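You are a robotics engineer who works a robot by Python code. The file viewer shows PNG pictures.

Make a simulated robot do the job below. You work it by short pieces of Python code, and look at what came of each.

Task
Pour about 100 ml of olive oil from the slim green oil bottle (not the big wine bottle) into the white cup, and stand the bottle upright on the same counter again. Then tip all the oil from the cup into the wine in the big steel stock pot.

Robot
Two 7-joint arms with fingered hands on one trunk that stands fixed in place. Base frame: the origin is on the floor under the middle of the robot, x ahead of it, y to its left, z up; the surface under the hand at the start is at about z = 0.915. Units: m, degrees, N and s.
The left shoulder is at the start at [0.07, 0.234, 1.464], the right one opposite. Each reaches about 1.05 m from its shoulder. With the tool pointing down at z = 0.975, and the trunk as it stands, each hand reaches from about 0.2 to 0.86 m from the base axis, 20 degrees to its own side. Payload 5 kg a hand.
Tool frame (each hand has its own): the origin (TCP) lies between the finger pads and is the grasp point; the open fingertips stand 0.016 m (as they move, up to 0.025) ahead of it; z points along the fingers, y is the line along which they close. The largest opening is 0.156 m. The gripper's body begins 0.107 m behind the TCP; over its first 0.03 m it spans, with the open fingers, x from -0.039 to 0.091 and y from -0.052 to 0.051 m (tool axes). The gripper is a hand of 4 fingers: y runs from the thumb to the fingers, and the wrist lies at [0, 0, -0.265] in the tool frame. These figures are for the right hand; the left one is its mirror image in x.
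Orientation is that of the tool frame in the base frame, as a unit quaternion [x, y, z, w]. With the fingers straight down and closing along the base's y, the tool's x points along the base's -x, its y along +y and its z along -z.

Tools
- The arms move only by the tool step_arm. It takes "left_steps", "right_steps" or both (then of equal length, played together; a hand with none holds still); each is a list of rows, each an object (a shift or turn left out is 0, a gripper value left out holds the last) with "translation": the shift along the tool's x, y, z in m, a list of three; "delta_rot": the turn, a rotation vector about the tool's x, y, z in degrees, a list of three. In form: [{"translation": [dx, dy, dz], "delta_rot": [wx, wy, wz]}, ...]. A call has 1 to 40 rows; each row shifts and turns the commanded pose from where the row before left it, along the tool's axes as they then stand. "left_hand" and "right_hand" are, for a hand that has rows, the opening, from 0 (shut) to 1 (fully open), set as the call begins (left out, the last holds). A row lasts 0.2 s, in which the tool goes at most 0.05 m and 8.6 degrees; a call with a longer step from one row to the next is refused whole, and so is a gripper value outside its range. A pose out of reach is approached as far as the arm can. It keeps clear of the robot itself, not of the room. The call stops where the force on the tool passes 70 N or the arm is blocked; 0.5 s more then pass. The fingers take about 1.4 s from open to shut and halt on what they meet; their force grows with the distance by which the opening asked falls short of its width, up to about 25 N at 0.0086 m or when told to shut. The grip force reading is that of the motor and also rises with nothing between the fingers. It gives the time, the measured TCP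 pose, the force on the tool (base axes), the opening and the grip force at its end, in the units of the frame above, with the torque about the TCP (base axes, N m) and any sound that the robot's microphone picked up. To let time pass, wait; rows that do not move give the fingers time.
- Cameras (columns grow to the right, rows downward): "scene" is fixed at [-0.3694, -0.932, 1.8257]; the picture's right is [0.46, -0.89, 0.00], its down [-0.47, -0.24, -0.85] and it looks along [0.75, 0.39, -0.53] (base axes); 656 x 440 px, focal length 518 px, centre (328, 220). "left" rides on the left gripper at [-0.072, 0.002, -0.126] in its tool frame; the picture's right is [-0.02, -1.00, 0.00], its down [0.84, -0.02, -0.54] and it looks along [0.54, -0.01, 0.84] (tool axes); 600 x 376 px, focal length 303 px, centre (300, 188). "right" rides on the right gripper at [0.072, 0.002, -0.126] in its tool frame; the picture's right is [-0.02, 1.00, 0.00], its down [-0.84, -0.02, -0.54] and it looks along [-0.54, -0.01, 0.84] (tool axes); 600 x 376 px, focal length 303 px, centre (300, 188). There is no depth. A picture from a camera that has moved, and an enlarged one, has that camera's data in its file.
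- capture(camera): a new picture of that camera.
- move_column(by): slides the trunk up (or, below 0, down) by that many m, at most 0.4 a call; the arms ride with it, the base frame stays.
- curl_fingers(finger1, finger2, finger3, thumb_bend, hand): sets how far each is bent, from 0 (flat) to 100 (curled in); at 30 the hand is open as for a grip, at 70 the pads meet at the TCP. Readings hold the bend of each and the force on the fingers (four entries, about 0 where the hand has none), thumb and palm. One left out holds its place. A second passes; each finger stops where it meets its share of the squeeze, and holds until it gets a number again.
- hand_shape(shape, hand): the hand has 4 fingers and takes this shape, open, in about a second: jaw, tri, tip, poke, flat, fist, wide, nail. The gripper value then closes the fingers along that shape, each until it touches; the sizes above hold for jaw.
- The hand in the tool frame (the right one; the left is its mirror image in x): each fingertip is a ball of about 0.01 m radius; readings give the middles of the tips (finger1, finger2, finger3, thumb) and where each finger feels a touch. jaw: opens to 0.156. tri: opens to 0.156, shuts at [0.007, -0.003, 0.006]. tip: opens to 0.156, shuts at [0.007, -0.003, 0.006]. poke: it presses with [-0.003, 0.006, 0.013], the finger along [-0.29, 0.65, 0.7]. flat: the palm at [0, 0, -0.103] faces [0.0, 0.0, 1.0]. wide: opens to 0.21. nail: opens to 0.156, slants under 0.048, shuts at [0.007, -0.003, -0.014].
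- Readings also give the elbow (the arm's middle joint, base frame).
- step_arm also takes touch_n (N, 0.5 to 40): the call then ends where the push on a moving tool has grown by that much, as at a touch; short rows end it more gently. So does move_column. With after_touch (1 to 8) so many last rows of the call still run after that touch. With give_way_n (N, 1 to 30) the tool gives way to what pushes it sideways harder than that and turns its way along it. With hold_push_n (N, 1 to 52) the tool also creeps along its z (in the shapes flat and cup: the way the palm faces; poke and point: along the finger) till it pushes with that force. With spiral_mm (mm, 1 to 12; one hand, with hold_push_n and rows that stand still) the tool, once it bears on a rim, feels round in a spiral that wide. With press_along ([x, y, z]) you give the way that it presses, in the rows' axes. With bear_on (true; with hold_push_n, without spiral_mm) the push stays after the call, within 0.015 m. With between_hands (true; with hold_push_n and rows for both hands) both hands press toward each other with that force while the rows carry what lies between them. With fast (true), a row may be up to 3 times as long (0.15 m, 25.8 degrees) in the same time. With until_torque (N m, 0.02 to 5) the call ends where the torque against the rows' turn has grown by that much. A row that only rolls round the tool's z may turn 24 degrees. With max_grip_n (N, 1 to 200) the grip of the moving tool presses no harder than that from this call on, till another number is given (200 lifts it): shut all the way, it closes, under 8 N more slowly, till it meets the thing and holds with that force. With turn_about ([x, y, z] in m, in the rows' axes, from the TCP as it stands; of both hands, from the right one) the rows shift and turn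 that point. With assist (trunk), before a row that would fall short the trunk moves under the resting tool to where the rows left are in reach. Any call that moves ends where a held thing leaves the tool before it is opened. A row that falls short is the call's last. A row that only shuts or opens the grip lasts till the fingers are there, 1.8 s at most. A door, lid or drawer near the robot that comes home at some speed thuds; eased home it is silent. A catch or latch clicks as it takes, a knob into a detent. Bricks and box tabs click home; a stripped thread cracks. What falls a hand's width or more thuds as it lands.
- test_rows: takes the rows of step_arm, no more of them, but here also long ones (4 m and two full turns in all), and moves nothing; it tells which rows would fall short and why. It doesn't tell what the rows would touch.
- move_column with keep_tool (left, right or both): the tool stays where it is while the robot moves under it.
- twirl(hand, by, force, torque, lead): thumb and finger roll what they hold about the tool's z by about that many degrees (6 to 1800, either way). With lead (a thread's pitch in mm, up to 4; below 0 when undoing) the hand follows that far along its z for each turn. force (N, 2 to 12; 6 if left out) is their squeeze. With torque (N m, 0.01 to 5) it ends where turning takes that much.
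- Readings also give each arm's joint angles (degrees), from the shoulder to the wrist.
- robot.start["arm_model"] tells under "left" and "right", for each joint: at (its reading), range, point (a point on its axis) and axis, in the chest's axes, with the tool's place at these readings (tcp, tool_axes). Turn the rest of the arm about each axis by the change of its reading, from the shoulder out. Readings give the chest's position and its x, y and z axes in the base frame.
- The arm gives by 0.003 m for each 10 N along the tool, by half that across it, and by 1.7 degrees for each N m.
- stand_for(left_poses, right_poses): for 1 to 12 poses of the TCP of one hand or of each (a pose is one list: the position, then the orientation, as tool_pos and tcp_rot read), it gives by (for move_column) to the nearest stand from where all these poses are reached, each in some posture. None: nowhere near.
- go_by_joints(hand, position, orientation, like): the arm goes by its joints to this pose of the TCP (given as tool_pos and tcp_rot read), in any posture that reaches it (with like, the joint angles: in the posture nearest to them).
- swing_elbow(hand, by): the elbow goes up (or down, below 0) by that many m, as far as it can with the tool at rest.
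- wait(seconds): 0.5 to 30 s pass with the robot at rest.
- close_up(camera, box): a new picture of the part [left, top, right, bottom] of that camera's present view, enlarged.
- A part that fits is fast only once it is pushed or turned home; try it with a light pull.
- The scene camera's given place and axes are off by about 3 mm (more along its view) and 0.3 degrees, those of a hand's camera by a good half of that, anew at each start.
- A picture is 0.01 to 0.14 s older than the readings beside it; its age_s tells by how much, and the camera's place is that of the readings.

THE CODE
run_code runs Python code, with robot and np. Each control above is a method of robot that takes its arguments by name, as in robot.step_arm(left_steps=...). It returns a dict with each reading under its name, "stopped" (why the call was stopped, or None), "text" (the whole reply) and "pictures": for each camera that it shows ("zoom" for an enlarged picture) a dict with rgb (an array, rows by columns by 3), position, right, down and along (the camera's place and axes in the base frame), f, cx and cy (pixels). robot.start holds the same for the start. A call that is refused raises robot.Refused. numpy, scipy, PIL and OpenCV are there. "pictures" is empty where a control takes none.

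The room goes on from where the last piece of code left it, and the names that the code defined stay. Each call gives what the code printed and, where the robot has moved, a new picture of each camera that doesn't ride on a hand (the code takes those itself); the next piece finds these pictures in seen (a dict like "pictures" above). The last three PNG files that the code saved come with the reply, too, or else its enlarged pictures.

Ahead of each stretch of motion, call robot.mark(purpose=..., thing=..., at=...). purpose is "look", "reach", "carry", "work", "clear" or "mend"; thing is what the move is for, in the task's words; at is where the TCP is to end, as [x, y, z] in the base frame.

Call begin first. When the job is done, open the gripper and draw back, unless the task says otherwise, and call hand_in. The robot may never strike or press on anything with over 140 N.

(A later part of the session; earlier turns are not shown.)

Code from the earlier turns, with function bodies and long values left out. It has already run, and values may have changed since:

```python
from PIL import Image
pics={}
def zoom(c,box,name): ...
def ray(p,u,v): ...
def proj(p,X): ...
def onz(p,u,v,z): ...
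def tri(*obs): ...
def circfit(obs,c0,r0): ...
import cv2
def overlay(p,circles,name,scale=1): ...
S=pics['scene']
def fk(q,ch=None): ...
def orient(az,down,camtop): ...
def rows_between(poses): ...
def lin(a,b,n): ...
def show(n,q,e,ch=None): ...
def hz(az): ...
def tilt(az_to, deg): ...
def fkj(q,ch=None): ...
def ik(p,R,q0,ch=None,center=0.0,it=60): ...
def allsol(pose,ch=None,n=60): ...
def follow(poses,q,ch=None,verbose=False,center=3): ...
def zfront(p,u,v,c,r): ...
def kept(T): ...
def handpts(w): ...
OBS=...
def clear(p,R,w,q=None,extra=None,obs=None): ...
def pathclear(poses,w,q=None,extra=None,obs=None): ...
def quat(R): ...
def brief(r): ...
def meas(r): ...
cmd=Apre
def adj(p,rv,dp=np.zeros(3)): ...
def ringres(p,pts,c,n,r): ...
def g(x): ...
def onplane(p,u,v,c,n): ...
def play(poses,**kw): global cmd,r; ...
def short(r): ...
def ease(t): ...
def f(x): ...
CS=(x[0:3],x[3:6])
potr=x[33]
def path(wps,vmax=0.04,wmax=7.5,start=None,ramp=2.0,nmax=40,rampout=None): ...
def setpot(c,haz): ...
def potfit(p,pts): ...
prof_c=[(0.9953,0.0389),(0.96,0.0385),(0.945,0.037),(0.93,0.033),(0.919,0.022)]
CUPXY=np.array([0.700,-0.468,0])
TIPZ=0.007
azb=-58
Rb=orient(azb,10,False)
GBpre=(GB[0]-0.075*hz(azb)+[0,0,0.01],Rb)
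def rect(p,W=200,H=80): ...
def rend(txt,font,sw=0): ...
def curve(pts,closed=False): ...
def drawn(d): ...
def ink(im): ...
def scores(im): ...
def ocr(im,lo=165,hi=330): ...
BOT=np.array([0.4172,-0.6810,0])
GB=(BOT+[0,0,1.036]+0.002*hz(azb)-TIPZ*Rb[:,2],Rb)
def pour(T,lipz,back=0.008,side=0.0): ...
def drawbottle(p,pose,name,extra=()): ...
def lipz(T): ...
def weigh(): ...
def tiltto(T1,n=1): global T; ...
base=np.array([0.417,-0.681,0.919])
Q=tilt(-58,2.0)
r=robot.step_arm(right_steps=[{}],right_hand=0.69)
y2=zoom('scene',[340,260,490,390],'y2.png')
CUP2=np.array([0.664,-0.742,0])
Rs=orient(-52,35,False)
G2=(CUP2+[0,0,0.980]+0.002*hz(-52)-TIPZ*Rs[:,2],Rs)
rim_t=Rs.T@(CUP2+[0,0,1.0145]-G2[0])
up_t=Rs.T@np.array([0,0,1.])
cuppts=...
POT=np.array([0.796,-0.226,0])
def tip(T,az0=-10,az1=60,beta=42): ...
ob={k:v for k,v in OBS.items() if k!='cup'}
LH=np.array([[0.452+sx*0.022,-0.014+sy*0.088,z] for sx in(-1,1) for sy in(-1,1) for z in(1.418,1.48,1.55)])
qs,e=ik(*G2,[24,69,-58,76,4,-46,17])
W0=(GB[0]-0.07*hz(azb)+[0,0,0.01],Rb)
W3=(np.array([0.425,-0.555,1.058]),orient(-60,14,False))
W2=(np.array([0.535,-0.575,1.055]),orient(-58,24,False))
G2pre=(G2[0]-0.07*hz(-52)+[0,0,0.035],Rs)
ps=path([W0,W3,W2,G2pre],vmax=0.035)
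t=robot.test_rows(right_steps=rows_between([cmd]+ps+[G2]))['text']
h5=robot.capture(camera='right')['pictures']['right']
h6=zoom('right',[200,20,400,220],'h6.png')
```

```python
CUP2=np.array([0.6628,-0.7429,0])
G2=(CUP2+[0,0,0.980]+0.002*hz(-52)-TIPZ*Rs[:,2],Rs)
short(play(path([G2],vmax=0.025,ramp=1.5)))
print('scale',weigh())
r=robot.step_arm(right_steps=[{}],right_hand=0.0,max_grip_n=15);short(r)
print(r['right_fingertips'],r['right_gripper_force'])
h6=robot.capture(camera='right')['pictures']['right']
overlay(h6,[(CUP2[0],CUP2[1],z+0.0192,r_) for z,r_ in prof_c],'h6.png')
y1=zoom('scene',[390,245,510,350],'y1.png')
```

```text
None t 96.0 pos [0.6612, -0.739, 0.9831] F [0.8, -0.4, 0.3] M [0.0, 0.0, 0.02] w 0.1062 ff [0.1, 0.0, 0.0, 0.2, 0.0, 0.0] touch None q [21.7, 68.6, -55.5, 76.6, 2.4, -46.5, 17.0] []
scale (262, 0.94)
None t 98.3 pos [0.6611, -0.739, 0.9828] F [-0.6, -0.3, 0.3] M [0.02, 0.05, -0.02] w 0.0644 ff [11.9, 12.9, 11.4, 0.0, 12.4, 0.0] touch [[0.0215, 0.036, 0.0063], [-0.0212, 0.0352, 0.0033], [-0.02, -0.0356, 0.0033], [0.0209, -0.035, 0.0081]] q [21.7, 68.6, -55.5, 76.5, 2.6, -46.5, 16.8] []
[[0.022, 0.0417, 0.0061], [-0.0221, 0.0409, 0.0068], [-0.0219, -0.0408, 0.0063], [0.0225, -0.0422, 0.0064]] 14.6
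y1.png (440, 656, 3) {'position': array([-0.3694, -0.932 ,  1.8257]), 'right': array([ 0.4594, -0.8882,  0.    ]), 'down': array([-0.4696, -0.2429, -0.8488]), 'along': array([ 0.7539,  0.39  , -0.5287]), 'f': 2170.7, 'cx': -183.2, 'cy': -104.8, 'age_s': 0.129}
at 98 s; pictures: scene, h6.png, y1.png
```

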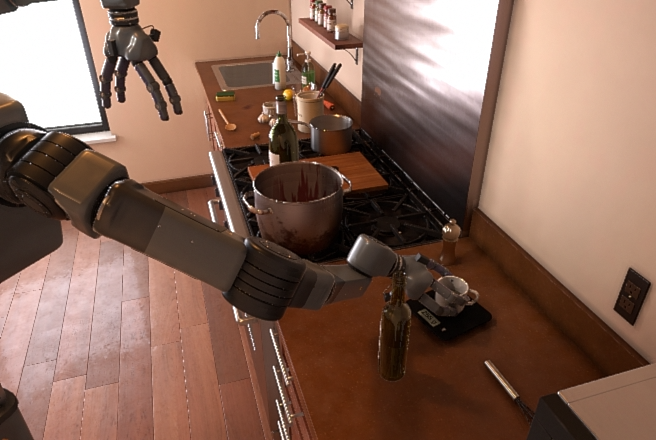

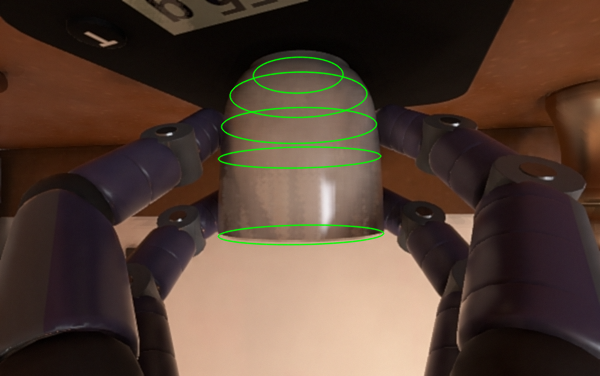

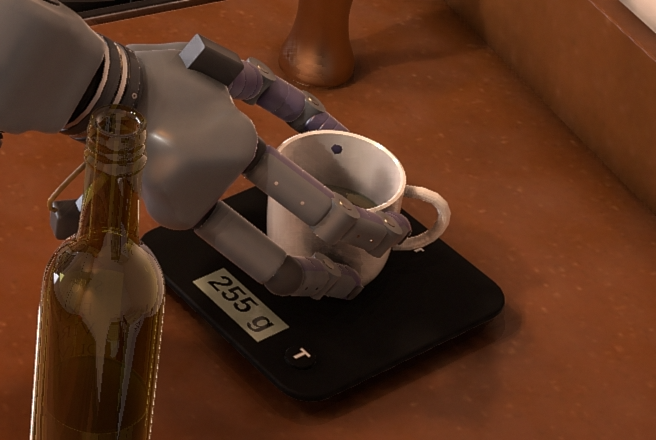

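```python
def tip(T,az0=0,az1=70,beta=42):
    az=az0+(az1-az0)*T/125;to=az+beta;t=np.radians(T)
    R_=tilt(to,T)@orient(az,35,False)
    lip=POT-0.015*hz(to)+[0,0,np.interp(T,[0,45,70,95,125],[1.235,1.205,1.18,1.165,1.162])]
    rim=lip-0.037*(np.cos(t)*hz(to)-np.sin(t)*np.array([0,0,1]))
    return (rim-R_@rim_t,R_)
W1=(G2[0]+[0.002,0.01,0.05],Rs)
W2=(np.array([0.69,-0.60,1.16]),orient(-42,35,False))
W3=(np.array([0.73,-0.43,1.215]),orient(-20,35,False))
ps=path([W1,W2,W3,tip(0)],vmax=0.028,wmax=5,ramp=4,rampout=4)
q=np.array(r['right_joint angles'])
for i,(p,R_) in enumerate(ps):
    q,e=ik(p,R_,q,center=1,it=20)
    c={k:round(float(v),3) for k,v in clear(p,R_,0.07,q,cuppts,ob).items() if v<0.05}
    if c:print(i,p,c)
t=robot.test_rows(right_steps=rows_between([cmd]+ps+[tip(T_) for T_ in range(15,126,10)]))['text'];print(t);assert t.startswith('every')
robot.mark(purpose='carry',thing='white cup',at=tip(0)[0].tolist())
short(play(ps))
y1=zoom('scene',[215,90,385,260],'y1.png')
P,R=meas(r);rc=P+R@rim_t
overlay(adj(y1,*CS),[(*rc,0.0389),(POT[0],POT[1],1.123,potr)],'y1.png')
h6=robot.capture(camera='right')['pictures']['right']
overlay(h6,[(*rc,0.0389),(POT[0],POT[1],1.123,potr)],'h6.png')
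```

```text
0 [ 0.6606 -0.7395  0.9894] {'bottle': 0.02, 'counter': 0.02}
1 [ 0.6609 -0.738   1.0001] {'bottle': 0.02, 'counter': 0.031}
2 [ 0.6615 -0.735   1.016 ] {'bottle': 0.023, 'counter': 0.046}
3 [ 0.6627 -0.729   1.0367] {'bottle': 0.032}
4 [ 0.6652 -0.717   1.0607] {'bottle': 0.047}
19 [ 0.7403 -0.3674  1.2144] {'pot': 0.041}
20 [ 0.7441 -0.3407  1.2134] {'pot': 0.038}
21 [ 0.7477 -0.314   1.2115] {'pot': 0.036}
22 [ 0.7502 -0.2927  1.2093] {'pot': 0.034}
23 [ 0.752  -0.2767  1.2071] {'pot': 0.032}
24 [ 0.7531 -0.2661  1.2054] {'pot': 0.03}
25 [ 0.7536 -0.2608  1.2045] {'pot': 0.029}
every row is in reach
right fingertips at the last pose, as now bent (base frame): [[0.777, -0.284, 1.204], [0.786, -0.259, 1.168], [0.83, -0.207, 1.213], [0.822, -0.23, 1.25]]
None t 104.1 pos [0.7519, -0.2601, 1.2023] F [-0.1, 0.0, -2.3] M [0.0, -0.02, 0.04] w 0.0644 ff [11.9, 12.6, 11.3, 0.1, 12.6, 0.0] touch [[0.0208, 0.0364, 0.0063], [-0.0207, 0.0334, 0.0045], [-0.0199, -0.0348, 0.0023], [0.0207, -0.0349, 0.0088]] q [37.7, 61.7, -54.9, 118.1, 16.7, -57.2, -25.8] []
y1.png (440, 656, 3) {'position': array([-0.3694, -0.932 ,  1.8257]), 'right': array([ 0.4594, -0.8882,  0.    ]), 'down': array([-0.4696, -0.2429, -0.8488]), 'along': array([ 0.7539,  0.39  , -0.5287]), 'f': 1340.7, 'cx': 400.5, 'cy': 336.5, 'age_s': 0.118}
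at 104 s; pictures: scene, y1.png, h6.png
```

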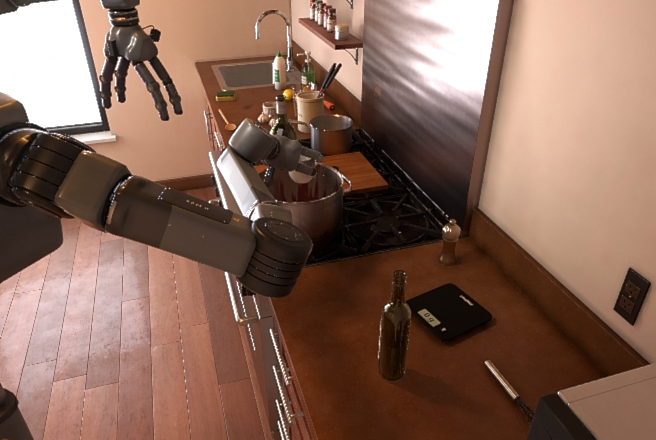

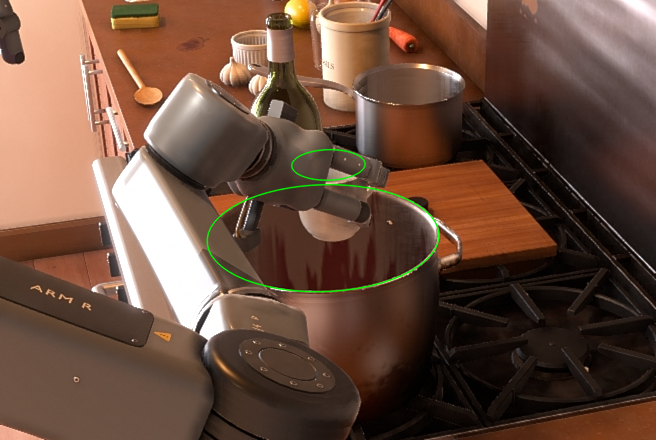

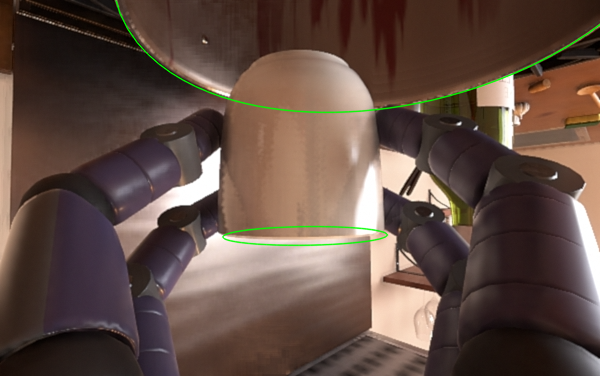

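```python
robot.mark(purpose='work',thing='white cup',at=tip(125)[0].tolist())
T1=[1.5,4.5,8.5,13,17.5,22,26.5,31,35,38.5]+list(np.arange(41,70,2.0))
short(play([tip(t) for t in T1]))
a1=robot.close_up(camera='scene',box=[225,100,375,240])['pictures']['zoom']
b1=robot.capture(camera='right')['pictures']['right']
T2=list(np.arange(71,96,2.2))+list(np.arange(98,123,3.0))+[124,125]
short(play([tip(t) for t in T2]))
b2=robot.capture(camera='right')['pictures']['right']
a2=robot.close_up(camera='scene',box=[225,100,375,240])['pictures']['zoom']
r=robot.wait(seconds=3);short(r)
b3=robot.capture(camera='right')['pictures']['right']
a3=robot.close_up(camera='scene',box=[225,100,375,240])['pictures']['zoom']
for i,(a,b) in enumerate(((a1,b1),(a2,b2),(a3,b3))):
    Image.fromarray(np.hstack([a['rgb'],cv2.resize(b['rgb'],(702,440))])).save(f't{i}.png')
```

```text
None t 109.6 pos [0.7832, -0.2818, 1.2048] F [0.2, -0.6, -2.5] M [0.01, -0.01, -0.02] w 0.0635 ff [14.0, 13.9, 12.4, 0.0, 13.7, 0.0] touch [[0.0213, 0.0365, 0.0071], [-0.0205, 0.0352, 0.0042], [-0.0199, -0.0357, 0.0033], [0.0209, -0.0353, 0.0069]] q [67.7, 44.1, -75.1, 98.2, 35.0, -91.9, -99.6] []
None t 114.5 pos [0.7988, -0.2427, 1.2091] F [0.3, 0.1, -1.4] M [0.02, 0.0, 0.03] w 0.0634 ff [14.1, 13.5, 12.5, 0.1, 14.1, 0.0] touch [[0.0206, 0.0363, 0.0071], [-0.0207, 0.0349, 0.0044], [-0.0196, -0.0346, 0.0034], [0.0206, -0.0351, 0.0081]] q [73.4, 39.6, -105.6, 95.5, -5.6, -90.6, -121.3] []
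None t 117.6 pos [0.7989, -0.2427, 1.2091] F [-0.9, -0.2, -1.3] M [0.02, 0.01, -0.03] w 0.0634 ff [13.9, 13.6, 12.6, 0.0, 14.1, 0.0] touch [[0.0213, 0.0356, 0.0071], [-0.0215, 0.035, 0.0041], [-0.0204, -0.0355, 0.0031], [0.0208, -0.0352, 0.007]] q [73.4, 39.6, -105.6, 95.5, -5.5, -90.6, -121.3] []
at 118 s; pictures: scene, t0.png, t1.png, t2.png
```

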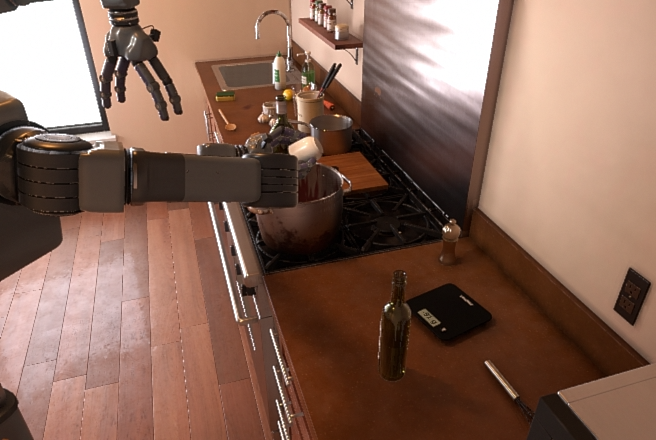

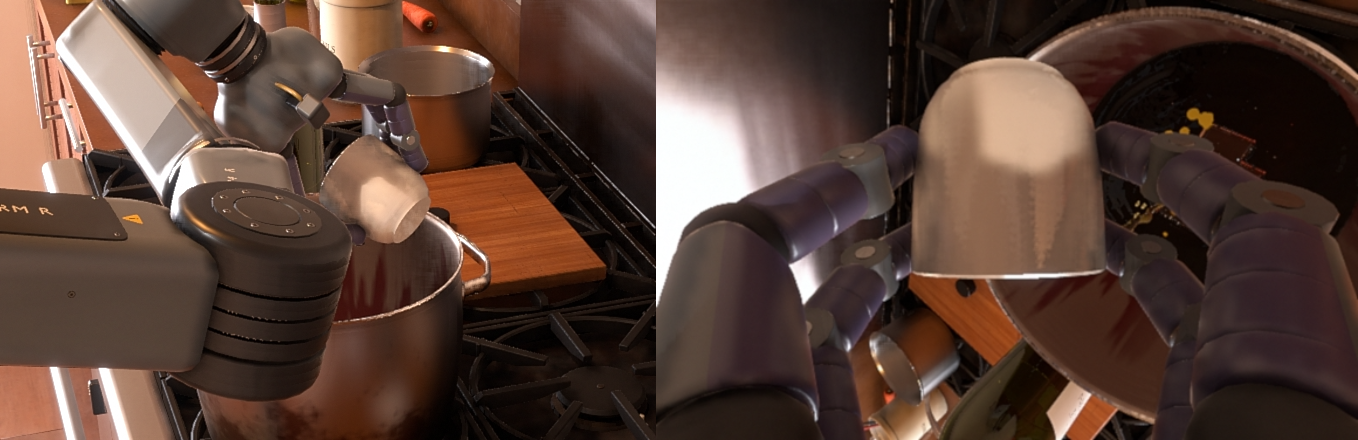

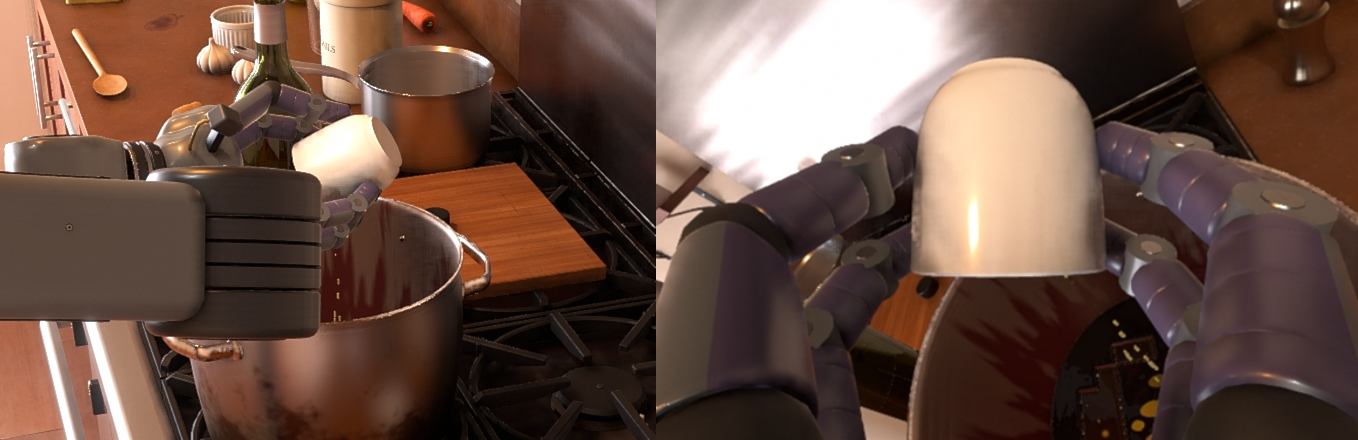

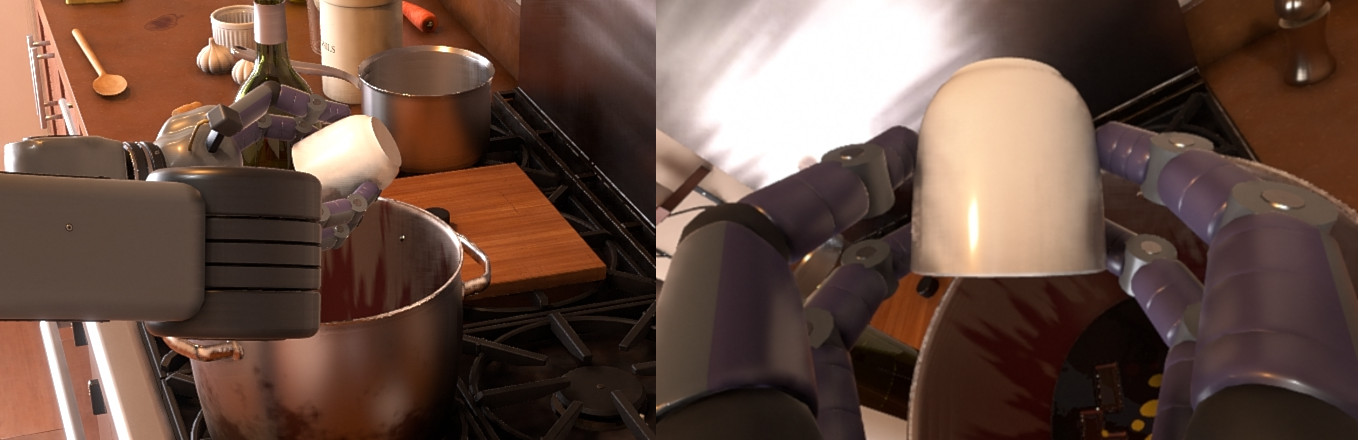

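```python
cup2_t=Rs.T@(CUP2+[0,0,0.980]-G2[0])
Rg=orient(-42,35,False)
HOME=(CUPXY+[0,0,0.980-0.0195]-Rg@cup2_t,Rg)
def up(P,dz): return (P[0]+[0,0,dz],P[1])
wps=[up(tip(100),0.006),up(tip(75),0.008),up(tip(50),0.008),up(tip(25),0.012),(np.array([0.74,-0.33,1.215]),orient(-10,35,False)),(np.array([0.705,-0.455,1.17]),orient(-34,35,False)),up(HOME,0.09),up(HOME,0.01)]
ps=path(wps,vmax=0.032,wmax=8,ramp=2,rampout=3)
print(len(ps))
q=np.array(r['right_joint angles'])
for i,(p,R_) in enumerate(ps):
    q,e=ik(p,R_,q,center=1,it=20)
    c={k:round(float(v),3) for k,v in clear(p,R_,0.07,q,cuppts,ob).items() if v<0.035}
    if c:print(i,p,c)
assert len(ps)<=40
t=robot.test_rows(right_steps=rows_between([cmd]+ps))['text'];print(t);assert t.startswith('every')
```

```text
32
0 [ 0.8001 -0.245   1.2124] {'pot': 0.026}
1 [ 0.8    -0.2491  1.2131] {'pot': 0.029}
2 [ 0.7997 -0.2551  1.214 ] {'pot': 0.031}
3 [ 0.7992 -0.2608  1.2147] {'pot': 0.032}
4 [ 0.7984 -0.2662  1.2151] {'pot': 0.033}
25 [ 0.6994 -0.4628  1.1171] {'pot': 0.028}
26 [ 0.6978 -0.4648  1.0855] {'pot': 0.029}
27 [ 0.6972 -0.4655  1.0538] {'pot': 0.03}
28 [ 0.6972 -0.4655  1.0221] {'pot': 0.03}
29 [ 0.6972 -0.4655  0.9983] {'pot': 0.03, 'counter': 0.029}
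30 [ 0.6972 -0.4655  0.9824] {'pot': 0.03, 'counter': 0.013}
31 [ 0.6972 -0.4655  0.9745] {'pot': 0.03, 'counter': 0.005}
every row is in reach
right fingertips at the last pose, as now bent (base frame): [[0.718, -0.429, 0.951], [0.736, -0.446, 0.987], [0.682, -0.506, 0.987], [0.662, -0.49, 0.951]]
at 118 s; pictures: scene
```

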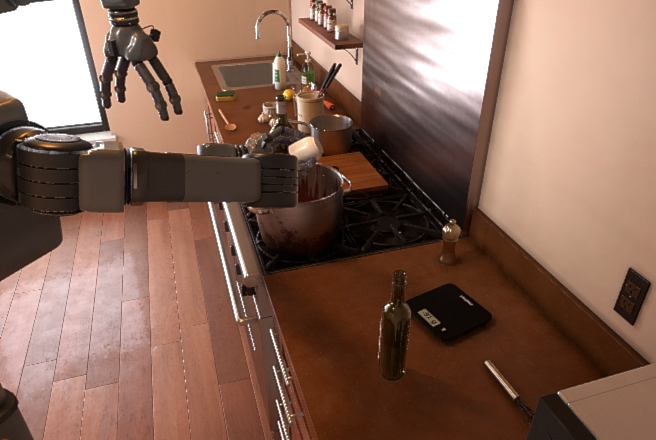

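```python
robot.mark(purpose='carry',thing='white cup',at=HOME[0].tolist())
short(play(ps))
short(play([(cmd[0]-[0,0,0.002*k],cmd[1]) for k in range(1,10)],touch_n=3))
y1=zoom('scene',[310,220,400,300],'y1.png')
h6=robot.capture(camera='right')['pictures']['right']
overlay(h6,[(CUPXY[0],CUPXY[1],z,r_) for z,r_ in prof_c],'h6.png')
```

```text
None t 125.2 pos [0.6958, -0.4649, 0.9735] F [0.3, -0.4, -2.1] M [0.01, -0.02, 0.0] w 0.0628 ff [13.2, 13.4, 12.4, 0.0, 14.7, 0.1] touch [[0.0207, 0.0358, 0.0072], [-0.0204, 0.0352, 0.0031], [-0.0203, -0.0352, 0.0027], [0.021, -0.0356, 0.0075]] q [23.8, 55.2, -59.7, 92.8, -7.4, -66.5, 14.5] []
stopped in row 5 (right hand): the force on the tool changed by as much as was asked; the commanded pose now lies on the row's line, as far along as the tool got t 126.6 pos [0.6966, -0.4662, 0.9674] F [0.1, 0.3, -1.8] M [0.03, 0.01, -0.02] w 0.0628 ff [13.8, 13.3, 12.6, 0.1, 15.1, 0.0] touch [[0.0213, 0.0359, 0.0075], [-0.0214, 0.0334, 0.0042], [-0.02, -0.0353, 0.0025], [0.0204, -0.0352, 0.007]] q [23.7, 54.9, -59.8, 92.0, -7.6, -66.0, 14.7] []
y1.png (440, 656, 3) {'position': array([-0.3694, -0.932 ,  1.8257]), 'right': array([ 0.4594, -0.8882,  0.    ]), 'down': array([-0.4696, -0.2429, -0.8488]), 'along': array([ 0.7539,  0.39  , -0.5287]), 'f': 2849.0, 'cx': 179.5, 'cy': 0.0, 'age_s': 0.109}
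at 127 s; pictures: scene, y1.png, h6.png
```

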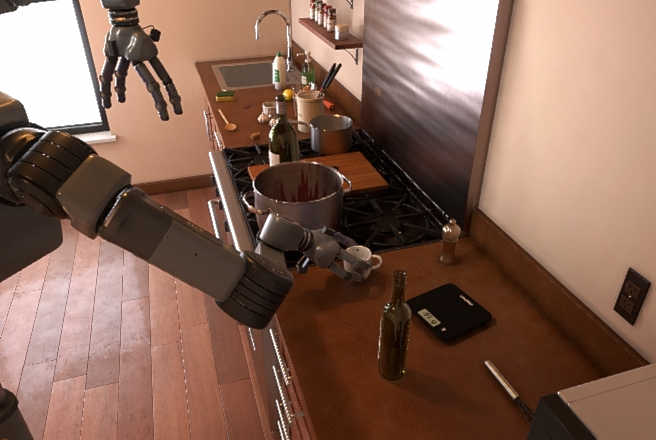

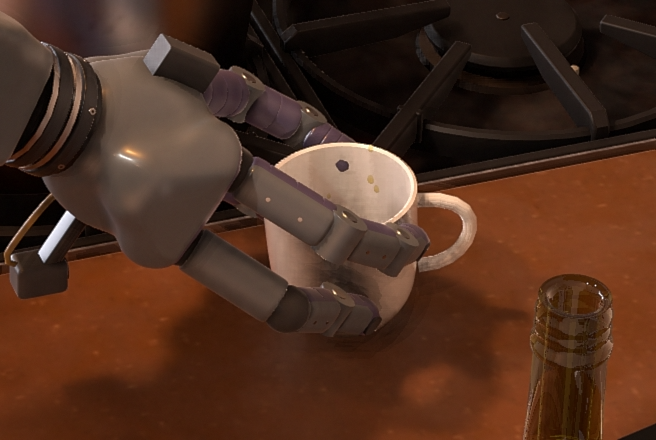

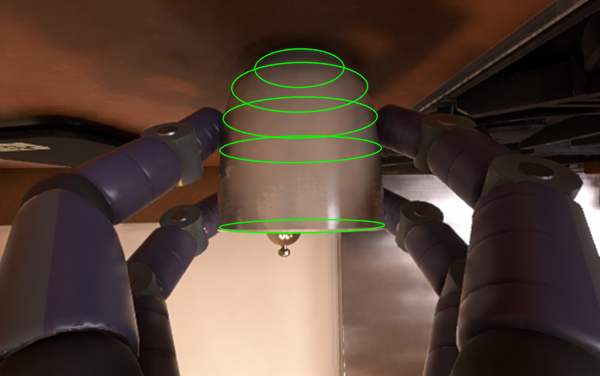

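```python
short(play([(cmd[0]-[0,0,0.002],cmd[1])]))
END=(np.array([0.61,-0.43,1.20]),orient(-35,72,False))
robot.mark(purpose='clear',thing='white cup',at=END[0].tolist())
r=robot.step_arm(right_steps=[{}],right_hand=0.69);short(r)
W1=(cmd[0]-0.055*hz(-42)+[0,0,0.045],cmd[1])
W2=(np.array([0.625,-0.425,1.10]),orient(-40,50,False))
ps=path([W1,W2,END],vmax=0.03,wmax=6)
OBS['cup']=(CUPXY[0],CUPXY[1],0.04,0.997)
pc=pathclear(ps,0.108,np.array(r['right_joint angles']));print(pc)
t=robot.test_rows(right_steps=rows_between([cmd]+ps))['text'];print(t);assert t.startswith('every') and pc['pot']>0.025
short(play(ps))
h6=robot.capture(camera='right')['pictures']['right'];Image.fromarray(h6['rgb']).save('h6.png')
u,v=proj(h6,CUPXY+[0,0,0.97])
h7=zoom('right',[int(u-70),int(v-55),int(u+70),int(v+55)],'h7.png')
y1=zoom('scene',[220,150,520,400],'y1.png')
```

```text
None t 127.1 pos [0.6967, -0.4662, 0.9672] F [0.8, -1.2, 2.8] M [0.01, 0.07, 0.0] w 0.0628 ff [13.5, 13.3, 13.1, 0.1, 15.6, 0.0] touch [[0.0209, 0.0363, 0.007], [-0.021, 0.0336, 0.0032], [-0.0201, -0.0352, 0.0034], [0.0203, -0.0345, 0.0071]] q [23.7, 54.7, -59.8, 91.8, -7.7, -65.9, 14.7] []
None t 128.7 pos [0.6971, -0.4655, 0.9652] F [0.0, 0.0, 0.1] M [-0.01, 0.01, -0.03] w 0.1069 ff [0.0, 0.1, 0.0, 0.0, 0.0, 0.1] touch None q [23.7, 54.6, -59.9, 91.6, -7.9, -65.8, 14.8] []
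{'pot': np.float64(0.033), 'poth1': np.float64(0.113), 'poth2': np.float64(0.144), 'bottle': np.float64(0.175), 'mill': np.float64(0.238), 'counter': np.float64(0.017), 'cup': np.float64(0.013)}
every row is in reach
right fingertips at the last pose, as now bent (base frame): [[0.629, -0.365, 1.187], [0.663, -0.389, 1.201], [0.591, -0.493, 1.2], [0.556, -0.468, 1.187]]
None t 131.5 pos [0.6087, -0.4291, 1.1987] F [0.9, 0.0, 0.4] M [0.01, 0.02, 0.0] w 0.1071 ff [0.0, 0.0, 0.0, 0.0, 0.1, 0.0] touch None q [35.5, 75.8, -36.7, 121.1, 62.3, -90.3, -16.8] []
h7.png (376, 600, 3) {'position': array([ 0.5204, -0.3653,  1.2987]), 'right': array([0.5942, 0.8042, 0.0107]), 'down': array([ 0.4972, -0.3777,  0.7812]), 'along': array([ 0.6323, -0.4588, -0.6242]), 'f': 1036.3, 'cx': 241.9, 'cy': 553.7, 'age_s': 0.115}
y1.png (440, 656, 3) {'position': array([-0.3694, -0.932 ,  1.8257]), 'right': array([ 0.4594, -0.8882,  0.    ]), 'down': array([-0.4696, -0.2429, -0.8488]), 'along': array([ 0.7539,  0.39  , -0.5287]), 'f': 911.7, 'cx': 254.1, 'cy': 123.2, 'age_s': 0.103}
at 132 s; pictures: scene, h6.png, h7.png, y1.png
```

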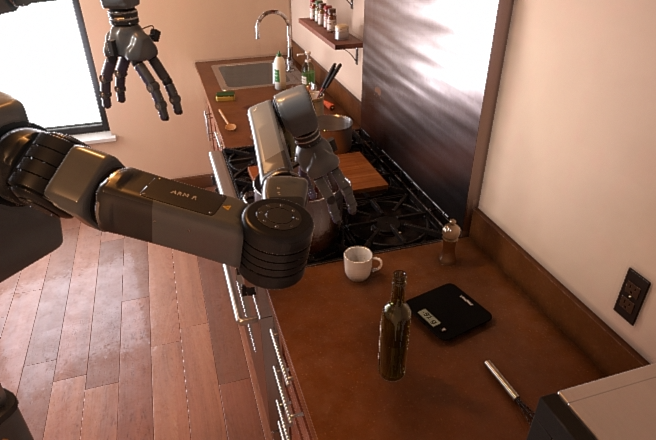

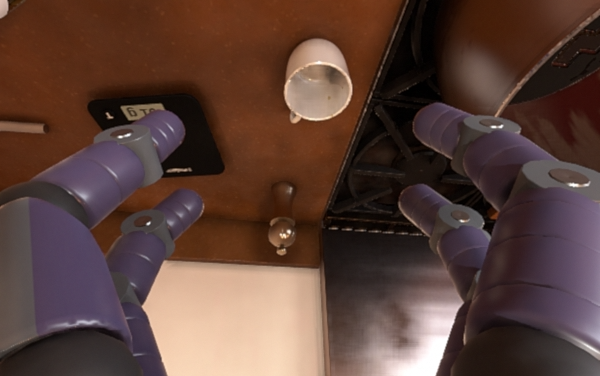

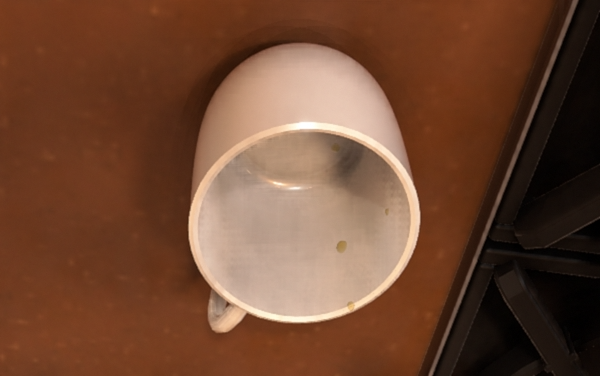

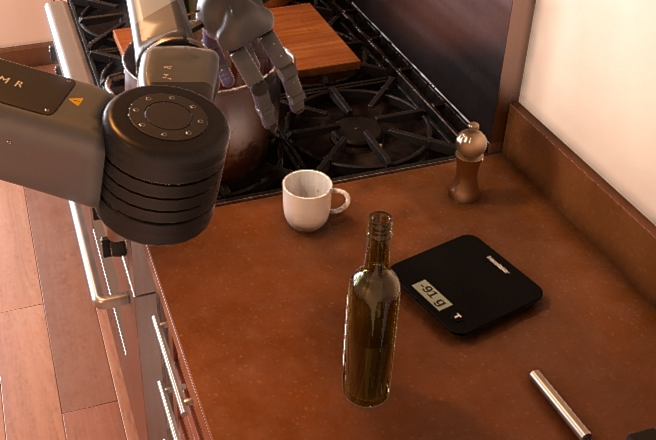

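```python
a=zoom('scene',[385,265,510,350],'f1.png')
b=zoom('right',[330,0,600,170],'f2.png')
c=robot.capture(camera='left')['pictures']['left'];Image.fromarray(c['rgb']).save('f3.png')
d=zoom('right',[20,40,260,190],'f4.png')
Image.fromarray(np.hstack([c['rgb'],pics['left']['rgb']])).save('f3.png')
Image.fromarray(np.hstack([b['rgb'],d['rgb']])).save('f2.png')
Image.fromarray(a['rgb']).save('f1.png')
```

```text
f1.png (440, 656, 3) {'position': array([-0.3694, -0.932 ,  1.8257]), 'right': array([ 0.4594, -0.8882,  0.    ]), 'down': array([-0.4696, -0.2429, -0.8488]), 'along': array([ 0.7539,  0.39  , -0.5287]), 'f': 2681.4, 'cx': -290.6, 'cy': -232.9, 'age_s': 0.103}
f2.png (376, 600, 3) {'position': array([ 0.5204, -0.3653,  1.2987]), 'right': array([0.5942, 0.8042, 0.0107]), 'down': array([ 0.4972, -0.3777,  0.7812]), 'along': array([ 0.6323, -0.4588, -0.6242]), 'f': 670.6, 'cx': -63.5, 'cy': 415.8, 'age_s': 0.115}
f4.png (376, 600, 3) {'position': array([ 0.5204, -0.3653,  1.2987]), 'right': array([0.5942, 0.8042, 0.0107]), 'down': array([ 0.4972, -0.3777,  0.7812]), 'along': array([ 0.6323, -0.4588, -0.6242]), 'f': 758.0, 'cx': 700.0, 'cy': 370.5, 'age_s': 0.115}
at 132 s; pictures: f3.png, f2.png, f1.png
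```

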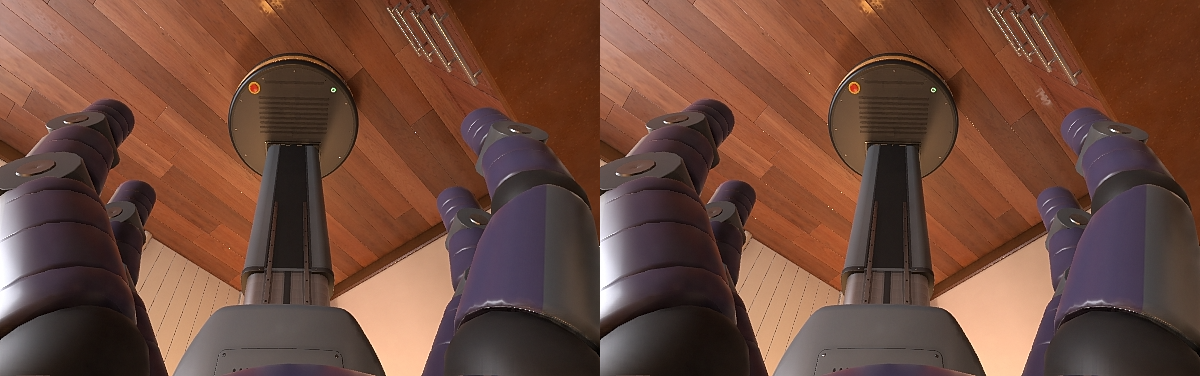

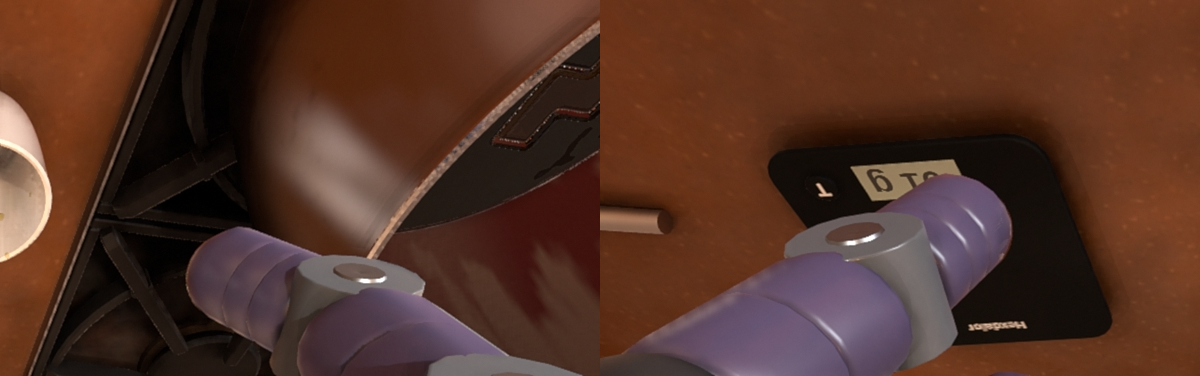

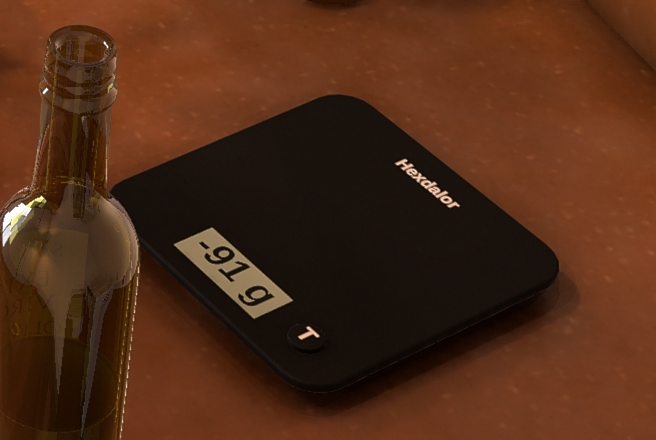

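Request:
hand_in()

```text
Handed in.
```

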